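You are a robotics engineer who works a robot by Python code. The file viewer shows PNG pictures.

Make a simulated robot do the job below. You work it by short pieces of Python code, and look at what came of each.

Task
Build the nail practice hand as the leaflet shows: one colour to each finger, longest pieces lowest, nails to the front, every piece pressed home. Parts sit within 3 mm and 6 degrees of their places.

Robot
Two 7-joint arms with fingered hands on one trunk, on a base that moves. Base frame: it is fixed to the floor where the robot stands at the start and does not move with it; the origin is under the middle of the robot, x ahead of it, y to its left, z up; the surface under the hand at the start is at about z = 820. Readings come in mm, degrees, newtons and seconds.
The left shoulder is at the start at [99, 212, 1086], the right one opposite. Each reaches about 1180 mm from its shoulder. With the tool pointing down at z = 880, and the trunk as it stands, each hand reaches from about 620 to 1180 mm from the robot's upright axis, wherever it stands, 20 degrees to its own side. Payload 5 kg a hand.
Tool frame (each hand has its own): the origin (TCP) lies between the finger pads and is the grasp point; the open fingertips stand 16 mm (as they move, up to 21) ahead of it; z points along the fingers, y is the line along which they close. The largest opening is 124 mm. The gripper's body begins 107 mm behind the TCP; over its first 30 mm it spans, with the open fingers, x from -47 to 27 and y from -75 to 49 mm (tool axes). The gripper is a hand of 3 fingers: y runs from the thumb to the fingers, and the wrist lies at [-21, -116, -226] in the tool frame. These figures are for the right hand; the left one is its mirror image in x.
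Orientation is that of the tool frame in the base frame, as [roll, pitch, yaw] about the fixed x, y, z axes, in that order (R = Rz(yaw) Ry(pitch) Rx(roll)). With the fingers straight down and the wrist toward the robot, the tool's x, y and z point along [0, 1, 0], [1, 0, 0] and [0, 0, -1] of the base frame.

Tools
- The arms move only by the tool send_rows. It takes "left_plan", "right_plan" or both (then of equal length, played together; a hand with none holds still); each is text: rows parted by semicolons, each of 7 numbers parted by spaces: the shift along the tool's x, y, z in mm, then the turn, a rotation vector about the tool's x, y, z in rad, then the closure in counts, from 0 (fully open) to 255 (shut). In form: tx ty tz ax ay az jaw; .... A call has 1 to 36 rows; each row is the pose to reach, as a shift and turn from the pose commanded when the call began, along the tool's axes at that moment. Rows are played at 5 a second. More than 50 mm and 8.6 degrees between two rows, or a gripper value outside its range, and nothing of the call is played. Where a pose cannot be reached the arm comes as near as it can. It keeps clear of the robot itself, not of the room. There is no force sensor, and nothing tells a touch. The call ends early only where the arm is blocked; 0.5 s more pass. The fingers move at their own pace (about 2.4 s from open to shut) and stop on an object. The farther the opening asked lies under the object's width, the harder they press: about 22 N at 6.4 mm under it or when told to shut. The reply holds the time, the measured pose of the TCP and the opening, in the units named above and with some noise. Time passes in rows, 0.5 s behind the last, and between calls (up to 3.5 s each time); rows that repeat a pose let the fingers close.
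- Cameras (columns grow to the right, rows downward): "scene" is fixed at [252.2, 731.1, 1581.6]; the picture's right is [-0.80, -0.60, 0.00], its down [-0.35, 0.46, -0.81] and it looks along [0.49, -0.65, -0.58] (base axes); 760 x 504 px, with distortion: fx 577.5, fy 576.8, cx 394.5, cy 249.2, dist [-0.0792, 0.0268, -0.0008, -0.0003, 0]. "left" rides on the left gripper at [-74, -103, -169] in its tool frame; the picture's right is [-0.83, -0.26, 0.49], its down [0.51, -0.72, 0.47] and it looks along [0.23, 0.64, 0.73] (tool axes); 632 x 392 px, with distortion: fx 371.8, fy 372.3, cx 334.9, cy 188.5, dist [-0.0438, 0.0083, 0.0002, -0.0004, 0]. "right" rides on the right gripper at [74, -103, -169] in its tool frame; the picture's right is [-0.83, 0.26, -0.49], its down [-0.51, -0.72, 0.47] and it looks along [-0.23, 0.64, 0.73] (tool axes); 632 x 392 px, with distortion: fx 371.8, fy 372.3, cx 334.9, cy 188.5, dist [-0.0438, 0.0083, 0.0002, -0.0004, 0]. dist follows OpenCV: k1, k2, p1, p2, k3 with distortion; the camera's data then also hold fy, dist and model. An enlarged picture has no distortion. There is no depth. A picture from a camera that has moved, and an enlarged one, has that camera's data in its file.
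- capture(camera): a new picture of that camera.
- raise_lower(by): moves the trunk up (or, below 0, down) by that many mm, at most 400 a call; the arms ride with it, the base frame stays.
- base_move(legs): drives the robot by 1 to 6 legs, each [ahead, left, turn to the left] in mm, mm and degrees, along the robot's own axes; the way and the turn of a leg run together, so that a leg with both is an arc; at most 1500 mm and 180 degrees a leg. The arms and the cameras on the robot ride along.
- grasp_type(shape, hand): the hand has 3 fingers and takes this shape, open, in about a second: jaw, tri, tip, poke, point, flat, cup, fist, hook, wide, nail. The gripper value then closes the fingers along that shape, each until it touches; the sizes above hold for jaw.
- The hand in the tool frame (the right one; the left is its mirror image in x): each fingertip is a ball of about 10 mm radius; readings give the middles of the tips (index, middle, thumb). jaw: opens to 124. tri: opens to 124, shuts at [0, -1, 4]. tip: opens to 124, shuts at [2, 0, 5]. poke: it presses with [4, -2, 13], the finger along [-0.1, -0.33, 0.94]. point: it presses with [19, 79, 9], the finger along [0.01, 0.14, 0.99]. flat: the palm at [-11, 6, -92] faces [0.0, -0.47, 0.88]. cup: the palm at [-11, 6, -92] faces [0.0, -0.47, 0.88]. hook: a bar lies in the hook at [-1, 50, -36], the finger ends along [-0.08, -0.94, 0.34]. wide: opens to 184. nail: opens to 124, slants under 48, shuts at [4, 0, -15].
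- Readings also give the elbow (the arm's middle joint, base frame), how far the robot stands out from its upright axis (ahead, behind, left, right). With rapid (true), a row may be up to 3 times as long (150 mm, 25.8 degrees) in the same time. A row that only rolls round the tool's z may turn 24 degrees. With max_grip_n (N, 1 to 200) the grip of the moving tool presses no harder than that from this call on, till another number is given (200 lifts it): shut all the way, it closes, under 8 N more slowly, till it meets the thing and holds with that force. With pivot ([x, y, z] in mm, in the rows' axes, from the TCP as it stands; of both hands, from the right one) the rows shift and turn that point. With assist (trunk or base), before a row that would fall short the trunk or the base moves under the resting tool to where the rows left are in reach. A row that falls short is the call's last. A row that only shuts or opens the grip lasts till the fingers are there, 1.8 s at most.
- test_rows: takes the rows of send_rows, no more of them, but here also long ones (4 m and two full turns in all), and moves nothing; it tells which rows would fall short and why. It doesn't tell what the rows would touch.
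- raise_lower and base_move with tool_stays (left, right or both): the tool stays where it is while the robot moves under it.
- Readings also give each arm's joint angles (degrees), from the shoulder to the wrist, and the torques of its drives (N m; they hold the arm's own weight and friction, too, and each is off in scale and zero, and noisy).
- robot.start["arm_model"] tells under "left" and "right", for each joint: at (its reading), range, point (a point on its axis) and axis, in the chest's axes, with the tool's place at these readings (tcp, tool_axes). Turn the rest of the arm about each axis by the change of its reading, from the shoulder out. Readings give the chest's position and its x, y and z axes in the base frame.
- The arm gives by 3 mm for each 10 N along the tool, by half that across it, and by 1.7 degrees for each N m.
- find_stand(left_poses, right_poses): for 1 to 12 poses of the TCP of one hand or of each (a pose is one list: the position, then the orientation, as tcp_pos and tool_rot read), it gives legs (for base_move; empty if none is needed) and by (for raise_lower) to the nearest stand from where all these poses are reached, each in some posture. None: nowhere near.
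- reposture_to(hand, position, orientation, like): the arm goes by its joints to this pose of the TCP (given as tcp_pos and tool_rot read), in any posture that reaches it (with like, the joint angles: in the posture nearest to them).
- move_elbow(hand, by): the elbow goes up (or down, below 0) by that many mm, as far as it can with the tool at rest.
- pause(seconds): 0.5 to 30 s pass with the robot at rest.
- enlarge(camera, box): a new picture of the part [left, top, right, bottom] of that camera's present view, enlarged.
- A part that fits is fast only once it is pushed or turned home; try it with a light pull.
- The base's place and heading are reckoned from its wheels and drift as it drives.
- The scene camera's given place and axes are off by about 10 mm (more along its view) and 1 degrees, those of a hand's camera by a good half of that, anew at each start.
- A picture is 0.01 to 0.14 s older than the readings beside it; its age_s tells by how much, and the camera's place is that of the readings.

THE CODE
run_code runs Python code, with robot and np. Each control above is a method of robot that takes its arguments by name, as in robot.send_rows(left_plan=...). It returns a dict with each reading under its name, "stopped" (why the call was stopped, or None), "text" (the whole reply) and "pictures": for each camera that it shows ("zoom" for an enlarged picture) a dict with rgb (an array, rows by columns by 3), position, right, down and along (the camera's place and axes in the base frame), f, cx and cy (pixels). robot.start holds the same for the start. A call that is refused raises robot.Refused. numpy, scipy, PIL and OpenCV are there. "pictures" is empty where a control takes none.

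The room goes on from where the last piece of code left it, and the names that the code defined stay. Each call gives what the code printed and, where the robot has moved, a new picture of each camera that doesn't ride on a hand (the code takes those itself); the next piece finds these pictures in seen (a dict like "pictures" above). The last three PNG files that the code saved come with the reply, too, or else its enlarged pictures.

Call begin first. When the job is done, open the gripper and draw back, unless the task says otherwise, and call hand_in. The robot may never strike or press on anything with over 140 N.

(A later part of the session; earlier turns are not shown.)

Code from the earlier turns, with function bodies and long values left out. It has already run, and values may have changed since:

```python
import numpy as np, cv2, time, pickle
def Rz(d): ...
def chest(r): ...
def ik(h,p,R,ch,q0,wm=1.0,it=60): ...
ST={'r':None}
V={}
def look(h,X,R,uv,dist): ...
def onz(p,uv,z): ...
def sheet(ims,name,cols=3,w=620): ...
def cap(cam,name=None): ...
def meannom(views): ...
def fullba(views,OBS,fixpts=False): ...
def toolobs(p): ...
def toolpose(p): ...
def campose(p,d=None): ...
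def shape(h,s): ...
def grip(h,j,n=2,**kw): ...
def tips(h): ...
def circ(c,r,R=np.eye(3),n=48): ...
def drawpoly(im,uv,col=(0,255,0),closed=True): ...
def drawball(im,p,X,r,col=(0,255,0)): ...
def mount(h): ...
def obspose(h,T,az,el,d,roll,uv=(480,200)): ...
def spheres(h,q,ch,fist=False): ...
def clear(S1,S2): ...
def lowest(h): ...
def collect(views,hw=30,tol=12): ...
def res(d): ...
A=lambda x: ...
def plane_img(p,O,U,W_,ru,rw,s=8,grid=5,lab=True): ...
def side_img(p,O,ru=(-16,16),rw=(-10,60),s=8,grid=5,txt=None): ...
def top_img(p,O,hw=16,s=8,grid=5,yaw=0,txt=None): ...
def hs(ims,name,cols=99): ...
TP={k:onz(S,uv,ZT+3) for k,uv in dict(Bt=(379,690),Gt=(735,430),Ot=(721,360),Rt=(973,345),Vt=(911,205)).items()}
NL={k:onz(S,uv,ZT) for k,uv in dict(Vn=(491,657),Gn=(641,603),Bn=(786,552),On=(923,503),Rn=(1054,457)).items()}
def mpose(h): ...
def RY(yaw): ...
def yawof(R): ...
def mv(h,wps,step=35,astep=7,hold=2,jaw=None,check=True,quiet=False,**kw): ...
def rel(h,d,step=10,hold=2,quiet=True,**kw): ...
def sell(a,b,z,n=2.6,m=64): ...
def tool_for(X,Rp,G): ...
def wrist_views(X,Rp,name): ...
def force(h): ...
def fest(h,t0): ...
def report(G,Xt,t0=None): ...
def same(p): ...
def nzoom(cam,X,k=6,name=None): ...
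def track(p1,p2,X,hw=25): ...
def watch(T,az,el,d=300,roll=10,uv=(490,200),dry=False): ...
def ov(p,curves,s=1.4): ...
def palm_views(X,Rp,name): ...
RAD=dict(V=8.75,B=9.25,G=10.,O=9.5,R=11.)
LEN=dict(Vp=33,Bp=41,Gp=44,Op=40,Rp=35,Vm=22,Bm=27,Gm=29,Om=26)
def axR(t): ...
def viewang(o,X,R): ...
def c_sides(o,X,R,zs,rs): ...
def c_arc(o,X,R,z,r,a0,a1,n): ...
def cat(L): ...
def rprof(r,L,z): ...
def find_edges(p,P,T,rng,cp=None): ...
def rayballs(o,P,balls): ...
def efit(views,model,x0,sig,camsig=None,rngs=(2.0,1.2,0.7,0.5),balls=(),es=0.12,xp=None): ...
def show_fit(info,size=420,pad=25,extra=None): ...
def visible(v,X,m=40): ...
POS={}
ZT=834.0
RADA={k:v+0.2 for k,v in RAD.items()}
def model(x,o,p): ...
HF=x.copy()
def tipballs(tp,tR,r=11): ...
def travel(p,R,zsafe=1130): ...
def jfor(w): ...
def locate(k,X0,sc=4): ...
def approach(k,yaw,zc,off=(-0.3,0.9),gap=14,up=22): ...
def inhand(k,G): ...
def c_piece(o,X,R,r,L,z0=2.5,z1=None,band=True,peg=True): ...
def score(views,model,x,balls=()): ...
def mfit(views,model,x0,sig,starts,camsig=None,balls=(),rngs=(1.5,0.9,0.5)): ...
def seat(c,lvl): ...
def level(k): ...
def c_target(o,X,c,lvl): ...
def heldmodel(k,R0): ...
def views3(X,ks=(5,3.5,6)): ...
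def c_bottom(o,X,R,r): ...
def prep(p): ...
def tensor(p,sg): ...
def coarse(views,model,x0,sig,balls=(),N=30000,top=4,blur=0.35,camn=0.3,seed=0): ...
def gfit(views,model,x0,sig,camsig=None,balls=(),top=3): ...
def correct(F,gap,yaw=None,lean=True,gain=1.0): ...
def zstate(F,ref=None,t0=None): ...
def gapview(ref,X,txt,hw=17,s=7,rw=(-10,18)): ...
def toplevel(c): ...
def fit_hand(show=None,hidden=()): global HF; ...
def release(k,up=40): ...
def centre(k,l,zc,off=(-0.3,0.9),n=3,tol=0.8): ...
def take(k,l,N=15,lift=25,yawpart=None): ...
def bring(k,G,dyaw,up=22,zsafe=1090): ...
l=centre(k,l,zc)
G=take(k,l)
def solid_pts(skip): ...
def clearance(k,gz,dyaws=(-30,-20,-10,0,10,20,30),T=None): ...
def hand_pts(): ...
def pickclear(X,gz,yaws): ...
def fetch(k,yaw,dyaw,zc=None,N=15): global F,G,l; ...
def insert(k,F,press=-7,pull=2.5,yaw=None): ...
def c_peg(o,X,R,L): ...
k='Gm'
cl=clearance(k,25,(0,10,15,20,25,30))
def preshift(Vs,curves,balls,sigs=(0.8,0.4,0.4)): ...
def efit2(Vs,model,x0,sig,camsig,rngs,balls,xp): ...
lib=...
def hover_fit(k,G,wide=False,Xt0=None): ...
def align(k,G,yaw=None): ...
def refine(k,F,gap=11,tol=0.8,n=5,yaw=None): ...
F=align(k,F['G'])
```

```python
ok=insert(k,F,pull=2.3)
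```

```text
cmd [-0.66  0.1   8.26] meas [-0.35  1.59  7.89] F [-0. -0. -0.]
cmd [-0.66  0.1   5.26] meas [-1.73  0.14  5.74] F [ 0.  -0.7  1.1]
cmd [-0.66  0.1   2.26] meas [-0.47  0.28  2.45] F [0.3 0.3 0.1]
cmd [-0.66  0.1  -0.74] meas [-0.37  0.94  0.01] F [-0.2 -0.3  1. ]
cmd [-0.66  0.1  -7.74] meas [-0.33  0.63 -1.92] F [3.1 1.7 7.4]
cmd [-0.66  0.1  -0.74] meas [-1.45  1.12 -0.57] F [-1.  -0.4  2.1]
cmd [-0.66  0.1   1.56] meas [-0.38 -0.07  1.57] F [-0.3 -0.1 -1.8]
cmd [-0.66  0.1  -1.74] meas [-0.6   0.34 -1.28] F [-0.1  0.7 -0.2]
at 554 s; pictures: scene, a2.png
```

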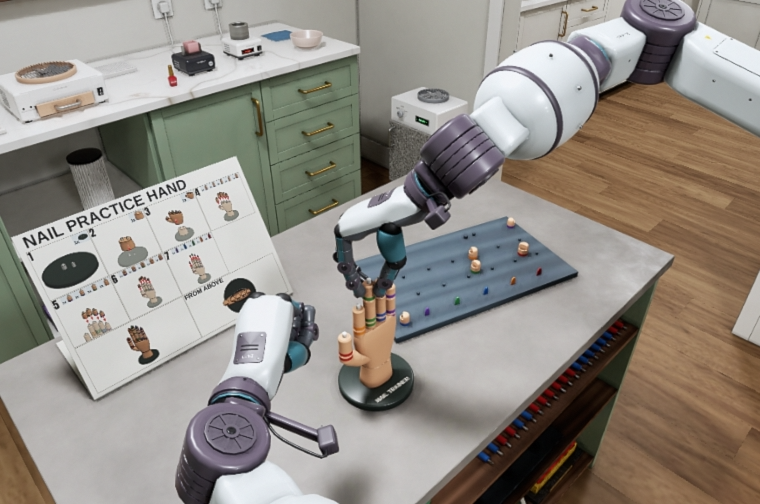

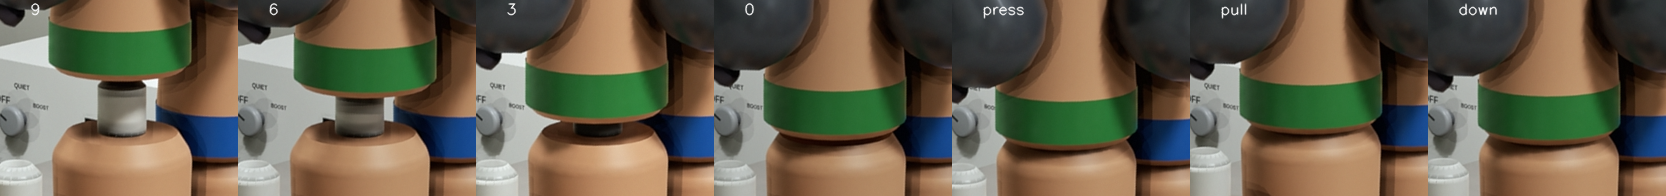

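```python
release(k)
k='Om'; cl=clearance(k,23,(10,15,20,23,26,30)); print(cl)
fetch(k,0,max(cl,key=cl.get),zc=19)
```

```text
{10: -1.2, 15: 0.2, 20: 1.7, 23: 2.5, 26: 1.9, 30: 0.9}
seen [ 0.23 -0.12  0.  ] arm err [-0.17 -0.18  0.31] inl 70
in tool [-2.1   1.19 24.45] want (-0.3, 0.9) 23.2 inl 77
hand [665.79 184.36 880.11  -9.06] moved [-0.23  0.58 -0.09 -0.18] inl [89, 126]
in tool [ 0.02  0.99 22.44]
width 11.3 [[13.4, 11.9, 5.0], [-12.9, 17.3, 4.4], [-0.1, -13.5, 2.8]]
width 10.9
rel [ 2.13 -1.09 24.46] +- [0.11 0.11 0.12] lean [0.86 1.08] yaw 13.8 target off [-0.2  -0.09 -0.57] G [-1.59  2.8  21.31] inl [116, 93, 103]
rel [ 1.24  1.13 12.39] +- [0.13 0.13 0.1 ] lean [0.41 0.31] yaw 13.8 target off [ 0.05 -0.1   0.06] G [-1.75  3.12 21.88] inl [111, 61, 97]
rel [ 0.04  0.33 11.18] +- [0.13 0.12 0.13] lean [0.43 0.23] yaw 13.7 target off [-0.05  0.04 -0.13] G [-1.75  3.12 21.86] inl [102, 64, 95]
at 579 s; pictures: scene, a1.png
```

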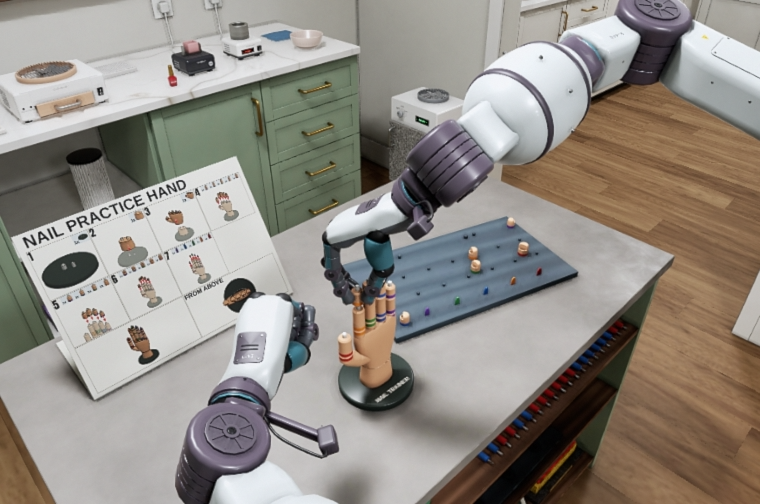

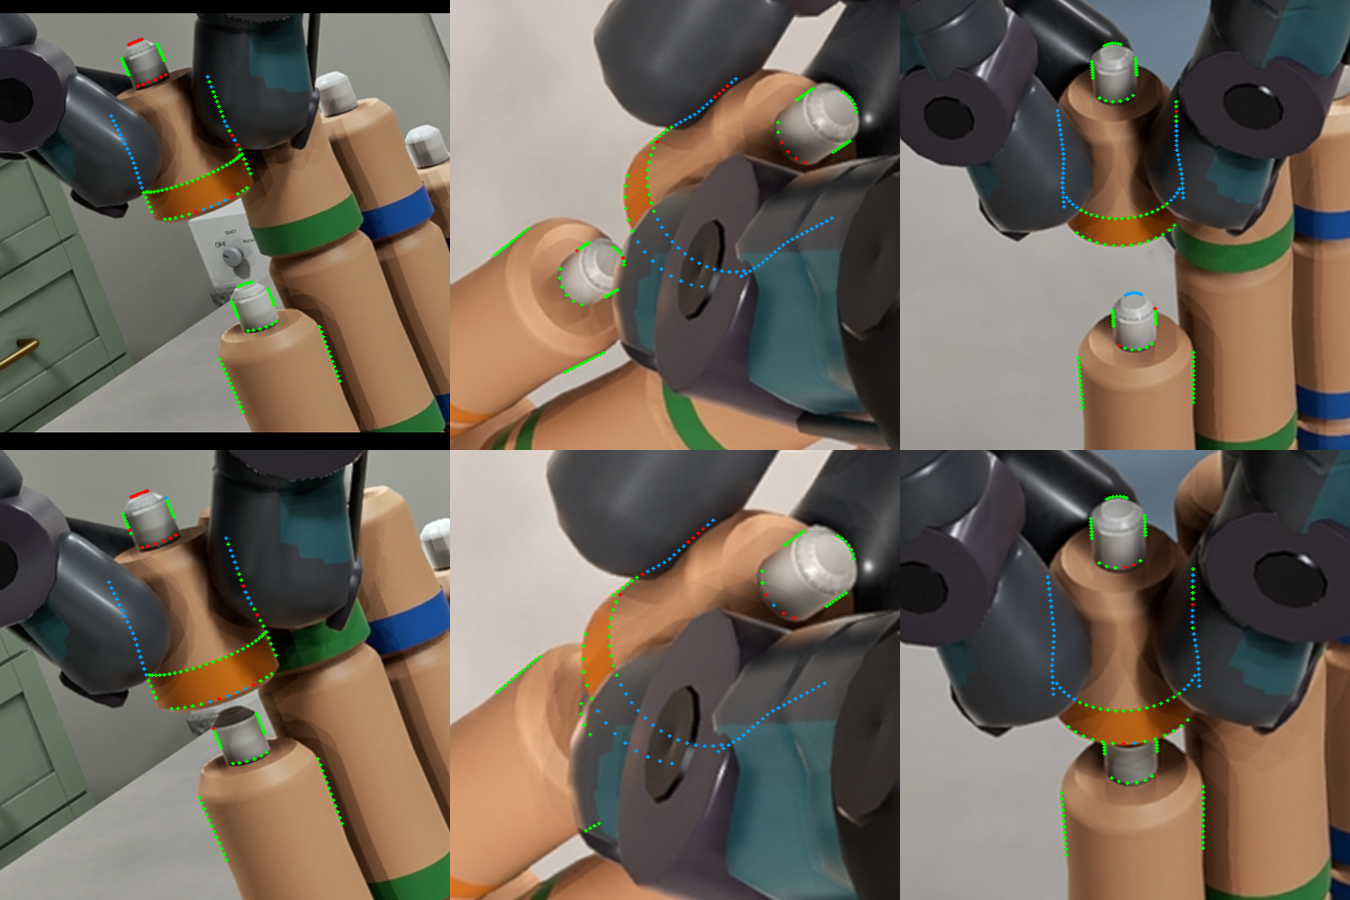

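```python
ok=insert(k,F,pull=2.3)
```

```text
cmd [ 0.48 -0.33  8.58] meas [-1.05 -0.79  8.88] F [-0. -0. -0.]
cmd [ 0.48 -0.33  5.58] meas [-1.12  0.13  6.73] F [ 0.4 -0.3  1.1]
cmd [ 0.48 -0.33  2.58] meas [ 0.36 -0.84  2.27] F [ 0.5  0.3 -0.2]
cmd [ 0.48 -0.33 -0.42] meas [-0.21 -0.68  0.33] F [ 1.6  0.4 -0.1]
cmd [ 0.48 -0.33 -7.42] meas [-0.66 -0.63 -1.65] F [3.2 1.6 5.8]
cmd [ 0.48 -0.33 -0.42] meas [ 0.59  0.21 -0.63] F [-1.2 -0.5 -0.3]
cmd [ 0.48 -0.33  1.88] meas [-0.43  0.6  -0.15] F [-1.1 -0.5 -2.1]
cmd [ 0.48 -0.33 -1.42] meas [-0.84  0.1  -0.28] F [1.3 1.2 0.6]
at 589 s; pictures: scene, a2.png
```

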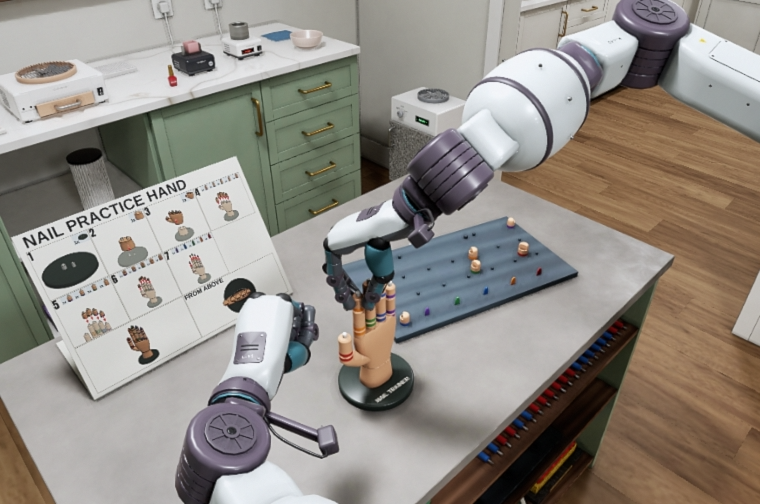

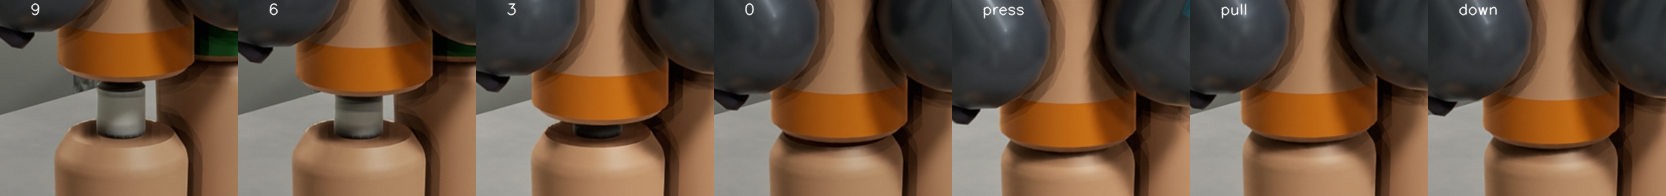

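```python
release(k)
travel([640,-150,1000],RY(-20))
def c_tipbase(o,X,R,r):
    zs=np.arange(2.5,13,1.0)
    return cat([c_sides(o,X,R,zs,r+0*zs),c_arc(o,X,R,7,r,-70,70,24),c_bottom(o,X,R,r)])
ims=[]
for k in TP:
    X0=A([*TP[k][:2],ZT]); vs=[v for v in V if v[:2]!='lb' and visible(v,X0+[0,0,12],50)]
    model=lambda x,o,p:c_tipbase(o,x[:3],np.eye(3),x[3])
    x0=np.r_[X0,RADA[k[0]]]; d=coarse([V[v] for v in vs],model,x0,[2.5,2.5,0.01,0.01],N=5000,top=1)[0]
    x,cov,info=efit([V[v] for v in vs],model,x0+d,[1,1,0.1,0.5],rngs=(1.0,0.6,0.45))
    POS[k]=A([*x[:2],ZT]); print(k,x,len(vs))
    el=[(-np.degrees(np.arctan2(campose(V[v])[0][2]-850,np.linalg.norm(campose(V[v])[0][:2]-x[:2]))),v) for v in vs]; el.sort()
    ims+=[top_img(V[v],[x[0],x[1],849.5],16,9,5,0,txt=k+' '+v+' %d'%-e) for e,v in el[:3]]
sheet([ims[3*i+j] for j in range(3) for i in range(5)],'a1.png',5,288)
```

```text
Bt [704.89  41.53 833.91   9.34] 15
Gt [ 676.05 -185.28  833.88   10.15] 19
Ot [ 706.1  -227.13  834.06    9.82] 17
Rt [ 621.03 -306.24  833.91   11.19] 7
Vt [ 695.19 -394.57  833.76    8.93] 5
at 596 s; pictures: scene, a1.png
```

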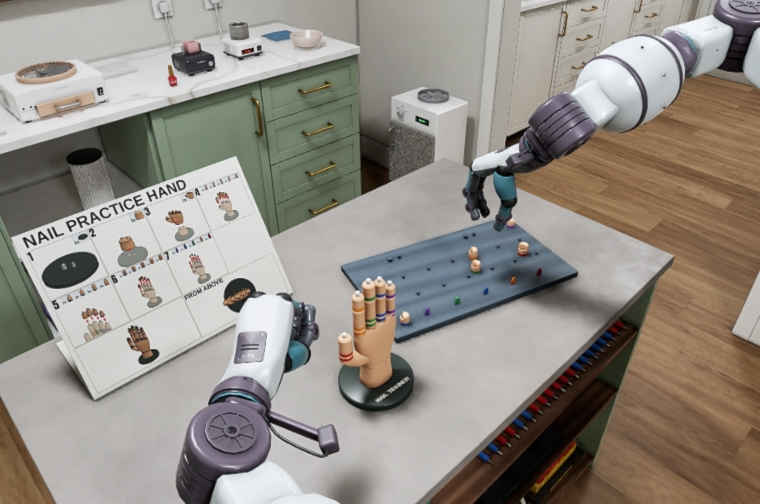

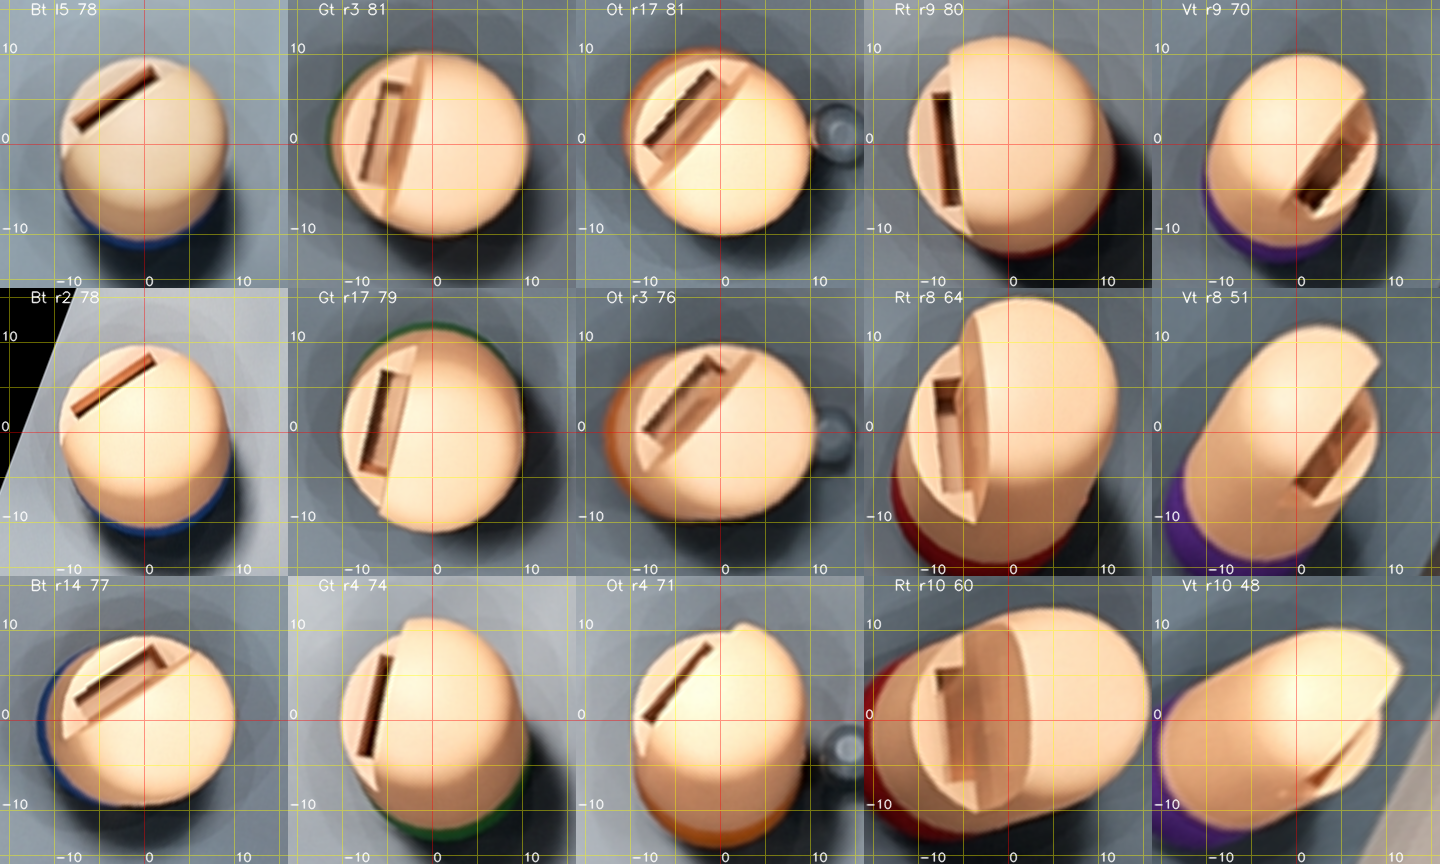

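```python
TAZ=dict(Bt=33.5,Gt=78.5,Ot=49.,Rt=96.,Vt=-128.)
ch=chest(ST['r']); qr=ST['r']['right_joint angles']; P=hand_pts()
for T_,az,el,d in [(POS['Gt']+[0,0,14],168.5,20,260),(POS['Gt']+[0,0,14],168.5,28,260),(POS['Gt']+[0,0,14],90,35,260),(NL['On']+[0,0,10],154,30,260),(NL['On']+[0,0,10],64,35,260),(NL['Gn']+[0,0,10],244,30,260)]:
    o=[]
    for roll in [-90,-60,-30,0,30]:
        p,R=obspose('right',T_,az,el,d,roll,(170,200)); q,e,m=ik('right',p,R,ch,qr,it=60); S_=spheres('right',q,ch)
        o.append('%4d:e%3.0f m%3.0f h%4.0f t%4.0f'%(roll,e,m,min(np.linalg.norm(P-c,axis=1).min()-r for c,r in S_),min(a[2]-r for a,r in S_)-834))
    print(az,el,'|'.join(o))
```

```text
168.5 20  -90:e 64 m  0 h 249 t  95| -60:e 74 m  0 h 290 t  75| -30:e 74 m  0 h 285 t  41|   0:e 68 m  0 h 289 t  -3|  30:e 49 m  0 h 303 t -49
168.5 28  -90:e 91 m  0 h 272 t  68| -60:e119 m  0 h 327 t  37| -30:e113 m  0 h 330 t   4|   0:e 40 m  0 h 311 t -10|  30:e 21 m  0 h 321 t -49
90 35  -90:e  0 m  4 h  85 t 104| -60:e  0 m  3 h  72 t  83| -30:e  0 m  4 h  50 t  46|   0:e  0 m  5 h  25 t   3|  30:e  0 m  7 h  -9 t -34
154 30  -90:e  0 m  1 h 271 t  98| -60:e  5 m  0 h 325 t  74| -30:e  0 m  0 h 332 t  37|   0:e  1 m  0 h 336 t  -8|  30:e  0 m  0 h 338 t -48
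64 35  -90:e  0 m  0 h  97 t  99| -60:e  0 m  0 h  63 t  78| -30:e  0 m  1 h  24 t  41|   0:e  0 m  3 h  -9 t  -1|  30:e  0 m  5 h -26 t -39
244 30  -90:e  0 m  0 h 195 t  98| -60:e  0 m 10 h 223 t  76| -30:e  0 m 20 h 258 t  37|   0:e  0 m 18 h 272 t  -8|  30:e  0 m 16 h 278 t -48
at 596 s; pictures: none, as the robot has not moved
```

```python
grip('right',0,2)
CV={}
for nm,T_,yaw in [('g1',POS['Gt']+[15,-20,12],15),('g2',POS['Gt']+[15,-20,12],-65),('n1',A(NL['On'])+[0,0,10],10),('n2',A(NL['On'])+[0,0,10],-60)]:
    R=RY(yaw); p=look('right',T_,R,(230,190),290); p[2]=max(p[2],905)
    mv('right',[(p+[0,0,30],R),(p,R)],quiet=True,hold=3)
    if nm[0]=='g':
        for k in ['Gt','Ot']: CV[nm+k]=nzoom('right',POS[k]+[0,0,12],6)
    else:
        for k in ['On','Bn','Rn']: CV[nm+k]=nzoom('right',A(NL[k])+[0,0,8],6)
sheet([CV[k] for k in CV],'a1.png',4,470)
f=lambda k:Rz(TAZ[k])@[1,0,0]
ims=[plane_img(V['lb2'],POS['Bt'],f('Bt'),[0,0,1],(-15,15),(-5,32),12,2),plane_img(CV['g1Gt'],POS['Gt'],f('Gt'),[0,0,1],(-15,15),(-5,32),12,2),
     plane_img(CV['g2Gt'],POS['Gt']+3.7*f('Gt'),Rz(90)@f('Gt'),[0,0,1],(-15,15),(-5,32),12,2),plane_img(CV['g2Ot'],POS['Ot']+3.7*f('Ot'),Rz(90)@f('Ot'),[0,0,1],(-15,15),(-5,32),12,2),
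     plane_img(CV['n1On'],[*NL['On'][:2],ZT],Rz(-26.5)@[0,-1,0],[0,0,1],(-15,15),(-5,32),12,2)]
hs(ims,'a2.png')
```

```text
at 617 s; pictures: scene, a1.png, a2.png
```

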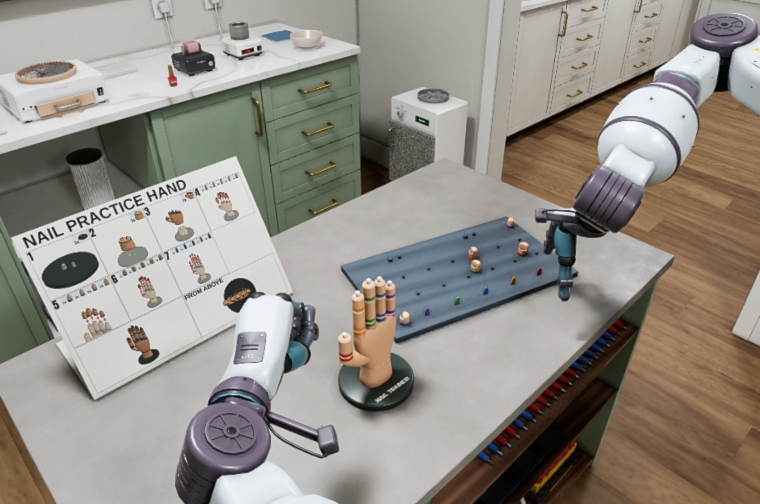

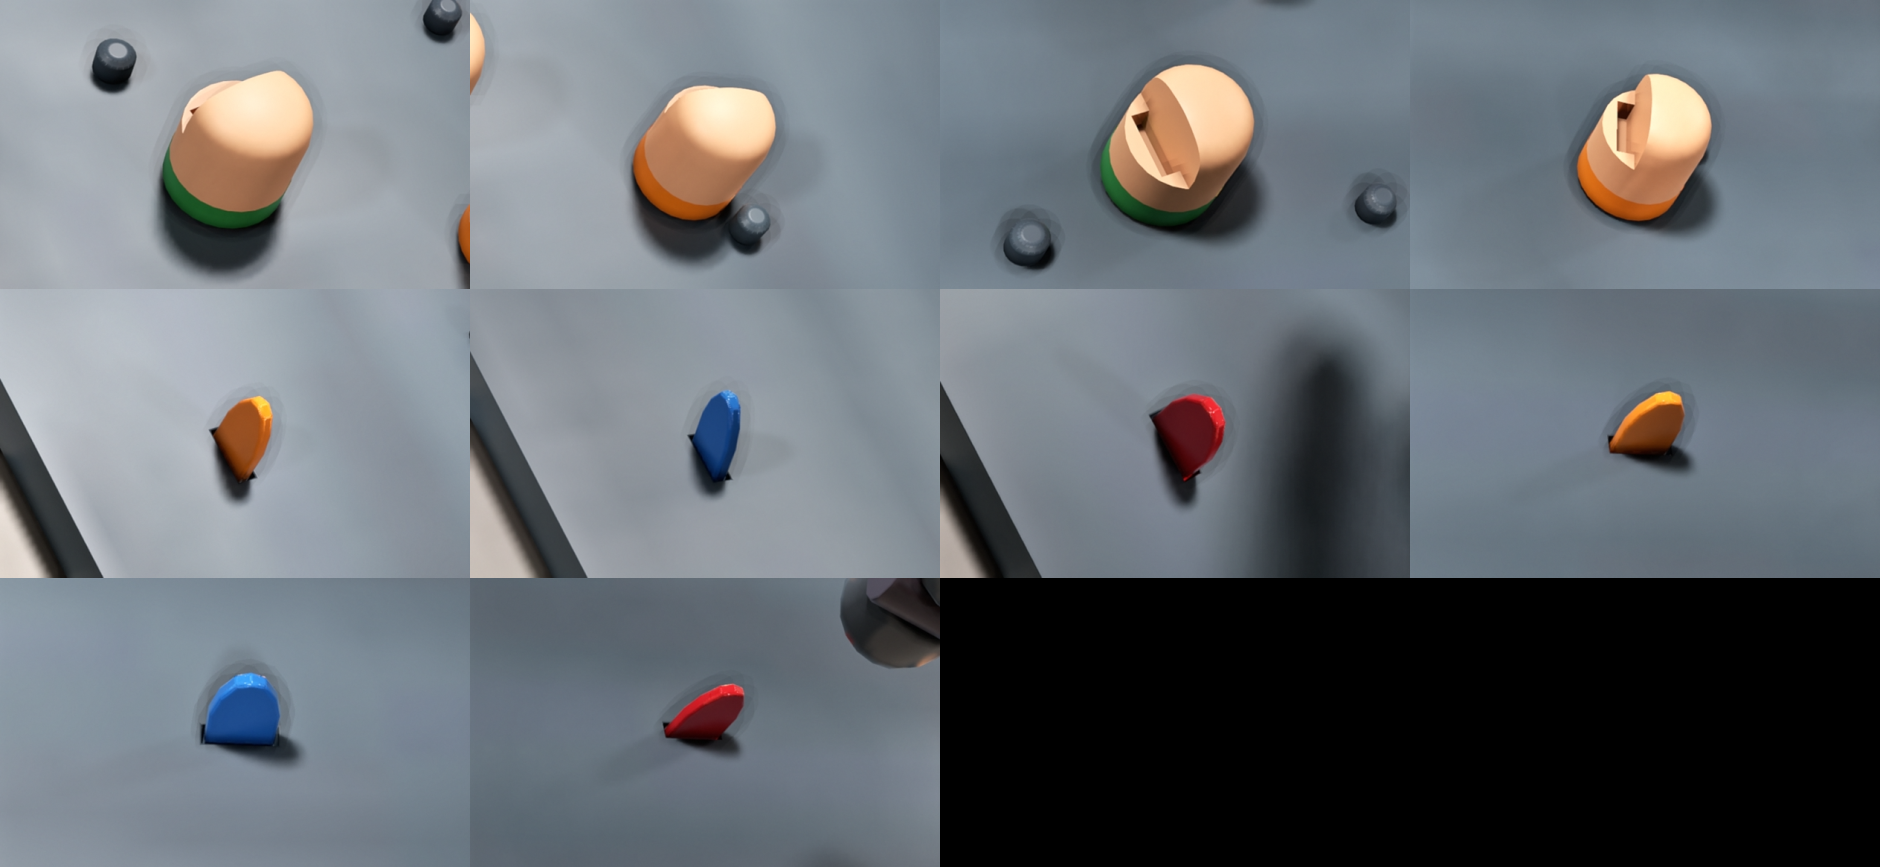

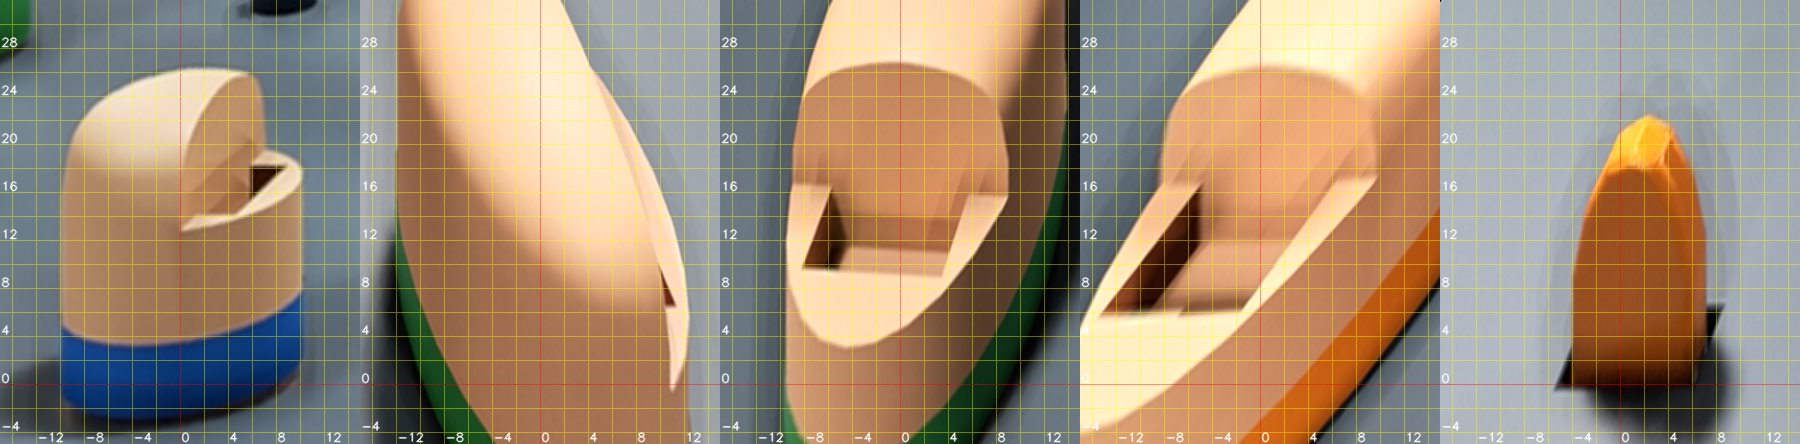

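```python
lib = r'''
# tip frame: origin bottom centre, front = -x (like the hand frame)
TG={c:dict(r=RADA[c],h=16.,H=26.,c=0.37*RAD[c],t=3.0,w=0.6*RAD[c],z0=16.,p=2.7) for c in RAD}
def dome_r(g,z): return g['r']*(1-np.clip((z-g['z0'])/(g['H']-g['z0']),0,1)**g['p'])**(1/g['p'])
def tip_inside(g,Q):
    rr=np.hypot(Q[...,0],Q[...,1]); z=Q[...,2]; f=-Q[...,0]
    return (z>0)&(z<g['H'])&(rr<dome_r(g,z)-0.15)&~((f>g['c']-0.15)&(z>g['h']-0.15))&~((f>g['c']-0.15)&(f<g['c']+g['t']+0.15)&(abs(Q[...,1])<g['w']+0.15)&(z>g['h']-5))
def seg(a,b,n):
    a,b=A(a),A(b); t=(np.arange(n)+0.5)/n; return a+np.outer(t,b-a),np.tile((b-a)/np.linalg.norm(b-a),(n,1))
def poly(P):
    T=np.gradient(P,axis=0); return P,T/np.linalg.norm(T,axis=1)[:,None]
def tip_local(g,ol,base=True):
    r,h,H,c,t,w,z0,p=[g[k] for k in ('r','h','H','c','t','w','z0','p')]; I=np.eye(3); Z=np.zeros(3); C=[]
    zs=np.arange(2.5,15.6,1.0)
    if base: C+=[c_sides(ol,Z,I,zs,r+0*zs),c_arc(ol,Z,I,7,r,-70,70,24),c_bottom(ol,Z,I,r)]
    else: C+=[c_sides(ol,Z,I,zs,r+0*zs),c_arc(ol,Z,I,7,r,-60,60,16)]
    v=ol-[0,0,20]; v/=np.linalg.norm(v); u=np.cross([0,0,1],v); u/=np.linalg.norm(u); up=np.cross(v,u)
    ps=np.radians(np.linspace(4,176,30)); n=np.outer(np.cos(ps),u)+np.outer(np.sin(ps),up)
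    nr=np.hypot(n[:,0],n[:,1]); a=nr*r; b=np.abs(n[:,2])*(H-z0); q=p/(p-1); s=(a**q+b**q)**(1/q)
    rr=r*(a/s)**(q-1); zz=z0+(H-z0)*(b/s)**(q-1)
    D=np.c_[n[:,0]/nr*rr,n[:,1]/nr*rr,zz]; nd0=sum(len(x[0]) for x in C); C.append((D,np.cross(n,v)))
    th=np.linspace(0.04,np.pi-0.04,40); zc=z0+(H-z0)*(1-(c/r)**p)**(1/p); zz=h+(zc-h)*np.sin(th)**0.75
    yy=np.sign(np.cos(th))*np.sqrt(np.maximum(dome_r(g,zz)**2-c*c,1e-6)); C.append(poly(np.c_[-c+0*zz,yy,zz]))
    am=np.arccos(c/r); th=np.linspace(-am,am,22); C.append(poly(np.c_[-r*np.cos(th),r*np.sin(th),h+0*th]))
    C+=[seg([-c-t,-w,h],[-c-t,w,h],14)]
    ye=np.sqrt(r*r-c*c)
    for s_ in (1,-1): C+=[seg([-c,s_*w,h],[-c-t,s_*w,h],4),seg([-c,s_*w,h],[-c,s_*ye,h],3)]
    P,T=cat(C); ok=np.ones(len(P),bool); ok[nd0:nd0+30]=-D[:,0]<c-0.2
    return P,T,ok
VIS={}
def c_tip(o,X,R,c,g=None,base=True):
    g=TG[c] if g is None else g; ol=R.T@(o-X); P,T,ok=tip_local(g,ol,base)
    key=(c,base,tuple(np.round(o,3)))
    if key not in VIS:
        d=ol-P; d/=np.linalg.norm(d,axis=1)[:,None]; s=np.arange(0.5,30,0.5)
        VIS[key]=ok&~tip_inside(g,P[:,None]+s[None,:,None]*d[:,None]).any(1)
    m=VIS[key]; return X+P[m]@R.T,T[m]@R.T
'''
open('lib25.py','w').write(lib); exec(lib)
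TY={k:(TAZ[k]-180+180)%360-180 for k in TAZ}; print(TY)
ims=[]
for k in ['Gt','Ot','Bt','Rt','Vt']:
    c=k[0]; vs=[V[v] for v in V if v[:2]!='lb' and visible(v,POS[k]+[0,0,12],50)]
    vs=vs[-11:]+[CV[n] for n in CV if n[2:]==k]+([V['lb2']] if k=='Bt' else [])
    names=['h','H','c','t','w','p']; g0=TG[c]
    def model(x,o,p):
        g=dict(g0); g.update(zip(names,x[3:])); return c_tip(o,A([x[0],x[1],ZT]),Rz(x[2]),c,g)
    x=np.r_[POS[k][:2],TY[k],[g0[n] for n in names]]
    for it in range(2):
        VIS.clear(); x,cov,info=efit(vs,model,x,[.5,.5,4,1,1,.7,.4,.7,.5],camsig=[.1 if 'tp' in p else .5 for p in vs],rngs=(1.0,0.6) if it==0 else (0.45,))
    print(k,x,len(vs)); TG[c].update(zip(names,x[3:])); TY[k]=x[2]; POS[k][:2]=x[:2]
    ims+=show_fit(info[-5:],330)
sheet(ims,'a1.png',5,330)
```

```text
{'Bt': -146.5, 'Gt': -101.5, 'Ot': -131.0, 'Rt': -84.0, 'Vt': 52.0}
Gt [ 676.04 -185.37 -103.14   16.44   27.1     4.07    3.13    5.7     3.29] 13
Ot [ 706.07 -227.09 -130.58   16.37   26.17    3.74    3.04    5.41    3.16] 13
Bt [ 704.93   41.52 -145.54   16.34   25.36    3.54    3.06    5.26    2.75] 12
Rt [ 621.05 -306.27  -84.53   16.3    28.94    4.86    2.97    6.29    3.69] 7
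Vt [ 695.12 -394.4    53.24   16.55   24.13    3.13    3.04    5.12    2.8 ] 5
at 617 s; pictures: a1.png
```

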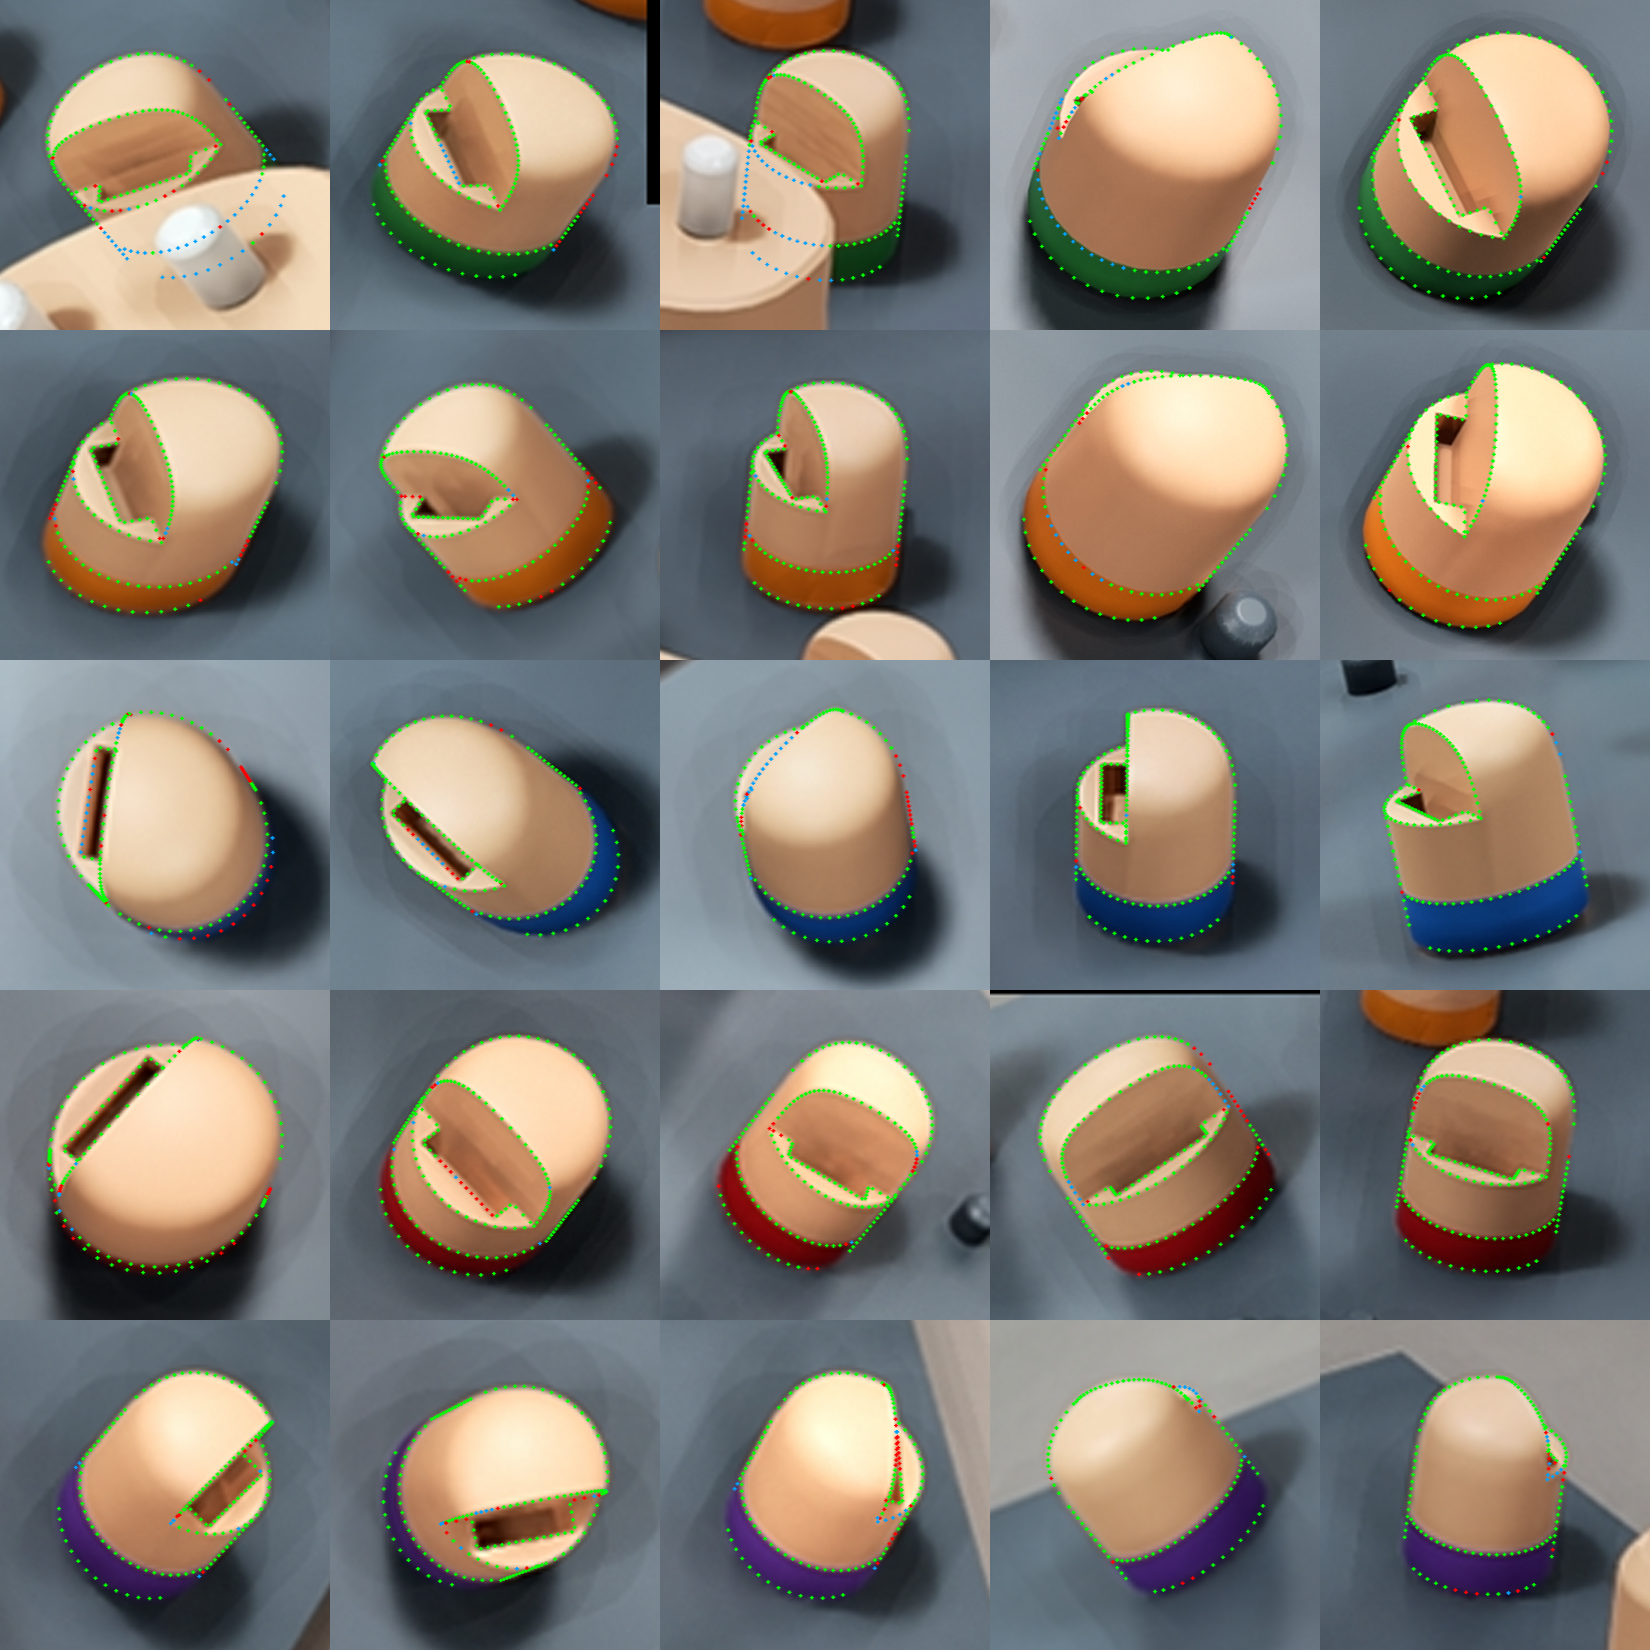

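```python
lib = r'''
TL={c:TG[c]['H'] for c in TG}
def c_tipbase(o,X,R,r):
    zs=np.arange(2.5,13,1.0)
    return cat([c_sides(o,X,R,zs,r+0*zs),c_arc(o,X,R,7,r,-70,70,24),c_bottom(o,X,R,r)])
_hf=hover_fit if 'VISCLR' not in globals() else _hf
VISCLR=True
def hover_fit(*a,**k):
    VIS.clear(); return _hf(*a,**k)
def locate(k,X0,sc=4,wide=False):
    p=nzoom('right',X0+[0,0,12],sc); tp,tR=toolpose(p); r=RADA[k[0]]; VIS.clear(); B=tipballs(tp,tR)
    if k[1]=='t':
        model=lambda x,o,p:c_tip(o,x[:3],Rz(x[3]),k[0])
        x,cov,info=gfit([p],model,np.r_[X0,TY[k]],[1.2,1.2,0.02,1.5] if not wide else [2,2,0.02,8],None,B,top=2 if wide else 1)
        if wide: TY[k]=x[3]; POS[k]=A([x[0],x[1],ZT]); print('located',x,info[0]['inl'].sum())
        return x[:3],tp,tR,info
    model=lambda x,o,p:c_piece(o,x,np.eye(3),r,LEN[k])
    x,cov,info=efit([p],model,X0,[2,2,0.02],balls=B)
    return x,tp,tR,info
'''
open('lib26.py','w').write(lib); exec(lib)
DP=[onz(V['s1'],uv,838) for uv in [(353,363),(243,505),(373,462),(499,423),(447,545),(576,503),(819,422),(849,311),(934,383),(1044,346)]]+[onz(V['r1'],uv,838) for uv in [(620,245),(594,637),(828,639)]]
def pegclear(X,yaw):
    R=RY(yaw); T=[[12,12,0],[12,26,0],[-12,12,0],[-12,26,0],[0,-16,0],[0,-28,0]]
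    return round(min(np.linalg.norm((X+R@A(t)-d)[:2]) for t in T for d in DP),1)
for k in ['Rt','Vt','Bt','Gt','Ot']:
    cl=clearance(k,18,(-30,-23,-15,-8,0,8,15,23,30)); print(k,cl)
for k,dy in [('Rt',20),('Vt',-23),('Gt',23),('Ot',23)]:
    y=TY[k]+dy; print(k,'pick yaw',y,pickclear(POS[k],18,[y]),pegclear(POS[k],y))
print(pickclear(POS['Bt'],18,[-80,-60,-40,-20,0,20,40]))
```

```text
Rt {-30: -5.6, -23: -2.5, -15: 0.9, -8: 3.9, 0: 7.2, 8: 10.5, 15: 12.8, 23: 10.4, 30: 7.5}
Vt {-30: 0.8, -23: 2.4, -15: 0.2, -8: -1.8, 0: -4.1, 8: -6.3, 15: -7.8, 23: -8.0, 30: -7.1}
Bt {-30: 3.9, -23: 4.3, -15: 2.5, -8: 1.0, 0: -0.6, 8: -2.2, 15: -3.7, 23: -4.9, 30: -5.7}
Gt {-30: 5.7, -23: 6.3, -15: 7.4, -8: 8.6, 0: 10.1, 8: 9.9, 15: 8.9, 23: 8.0, 30: 7.5}
Ot {-30: -7.3, -23: -6.7, -15: -5.1, -8: -3.7, 0: -2.1, 8: -0.3, 15: 1.5, 23: 3.6, 30: 2.7}
Rt pick yaw -64.52564848301272 {np.float64(-64.52564848301272): (296, 15, 0)} 17.9
Vt pick yaw 30.235497904761445 {np.float64(30.235497904761445): (468, 0, 47)} 82.9
Gt pick yaw -80.14424088090549 {np.float64(-80.14424088090549): (167, 14, 0)} 6.2
Ot pick yaw -107.5754462252882 {np.float64(-107.5754462252882): (206, 10, 0)} 8.3
{-80: (-31, 14, 0), -60: (-15, 19, 0), -40: (-24, 25, 0), -20: (-9, 32, 0), 0: (32, 39, 0), 20: (55, 42, 0), 40: (55, 27, 0)}
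at 617 s; pictures: none, as the robot has not moved
```

```python
lib = r'''
def fetch_tip(k,dyaw,zc=14,N=12):
    global l,G,F
    l,ims=approach(k,TY[k]+dyaw,zc,gap=13)
    fit_hand()
    l=centre(k,l,zc)
    if np.linalg.norm(l[:2]-[-0.3,0.9])>2: raise RuntimeError('not centred')
    G=take(k,l,N,yawpart=TY[k])
    bring(k,G,dyaw,zsafe=1150); F=align(k,G,yaw=HF[3])
'''
open('lib27.py','w').write(lib); exec(lib)
watch(seat('R',1)+[0,-10,25],118,14,330,20)
k='Rt'; fetch_tip(k,15)
```

```text
seen [-0.19 -0.31  0.  ] arm err [-0.8   0.4   0.57] inl 144
in tool [-0.7   2.32 16.78] want (-0.3, 0.9) 18.2 inl 177
hand [665.97 184.25 880.14  -8.71] moved [ 0.18 -0.1  -0.06  0.35] inl [81, 119]
in tool [-1.06  1.27 17.76]
in tool [-0.2   1.11 19.01]
width 13.8 [[13.0, 16.8, 5.0], [-13.5, 15.3, 4.9], [-0.5, -15.6, 2.9]]
width 13.8
rel [ 2.58  2.06 23.07] +- [0.15 0.12 0.13] lean [ 1.09 -0.37] yaw 6.1 target off [ 0.06 -0.11 -0.4 ] G [-0.39  2.57 18.36] inl [139, 119, 110]
rel [ 0.73  0.32 14.03] +- [0.14 0.15 0.12] lean [0.53 0.91] yaw -8.8 target off [ 0.05 -0.11  0.05] G [-0.14  2.24 18.69] inl [131, 99, 104]
at 647 s; pictures: scene, a1.png
```

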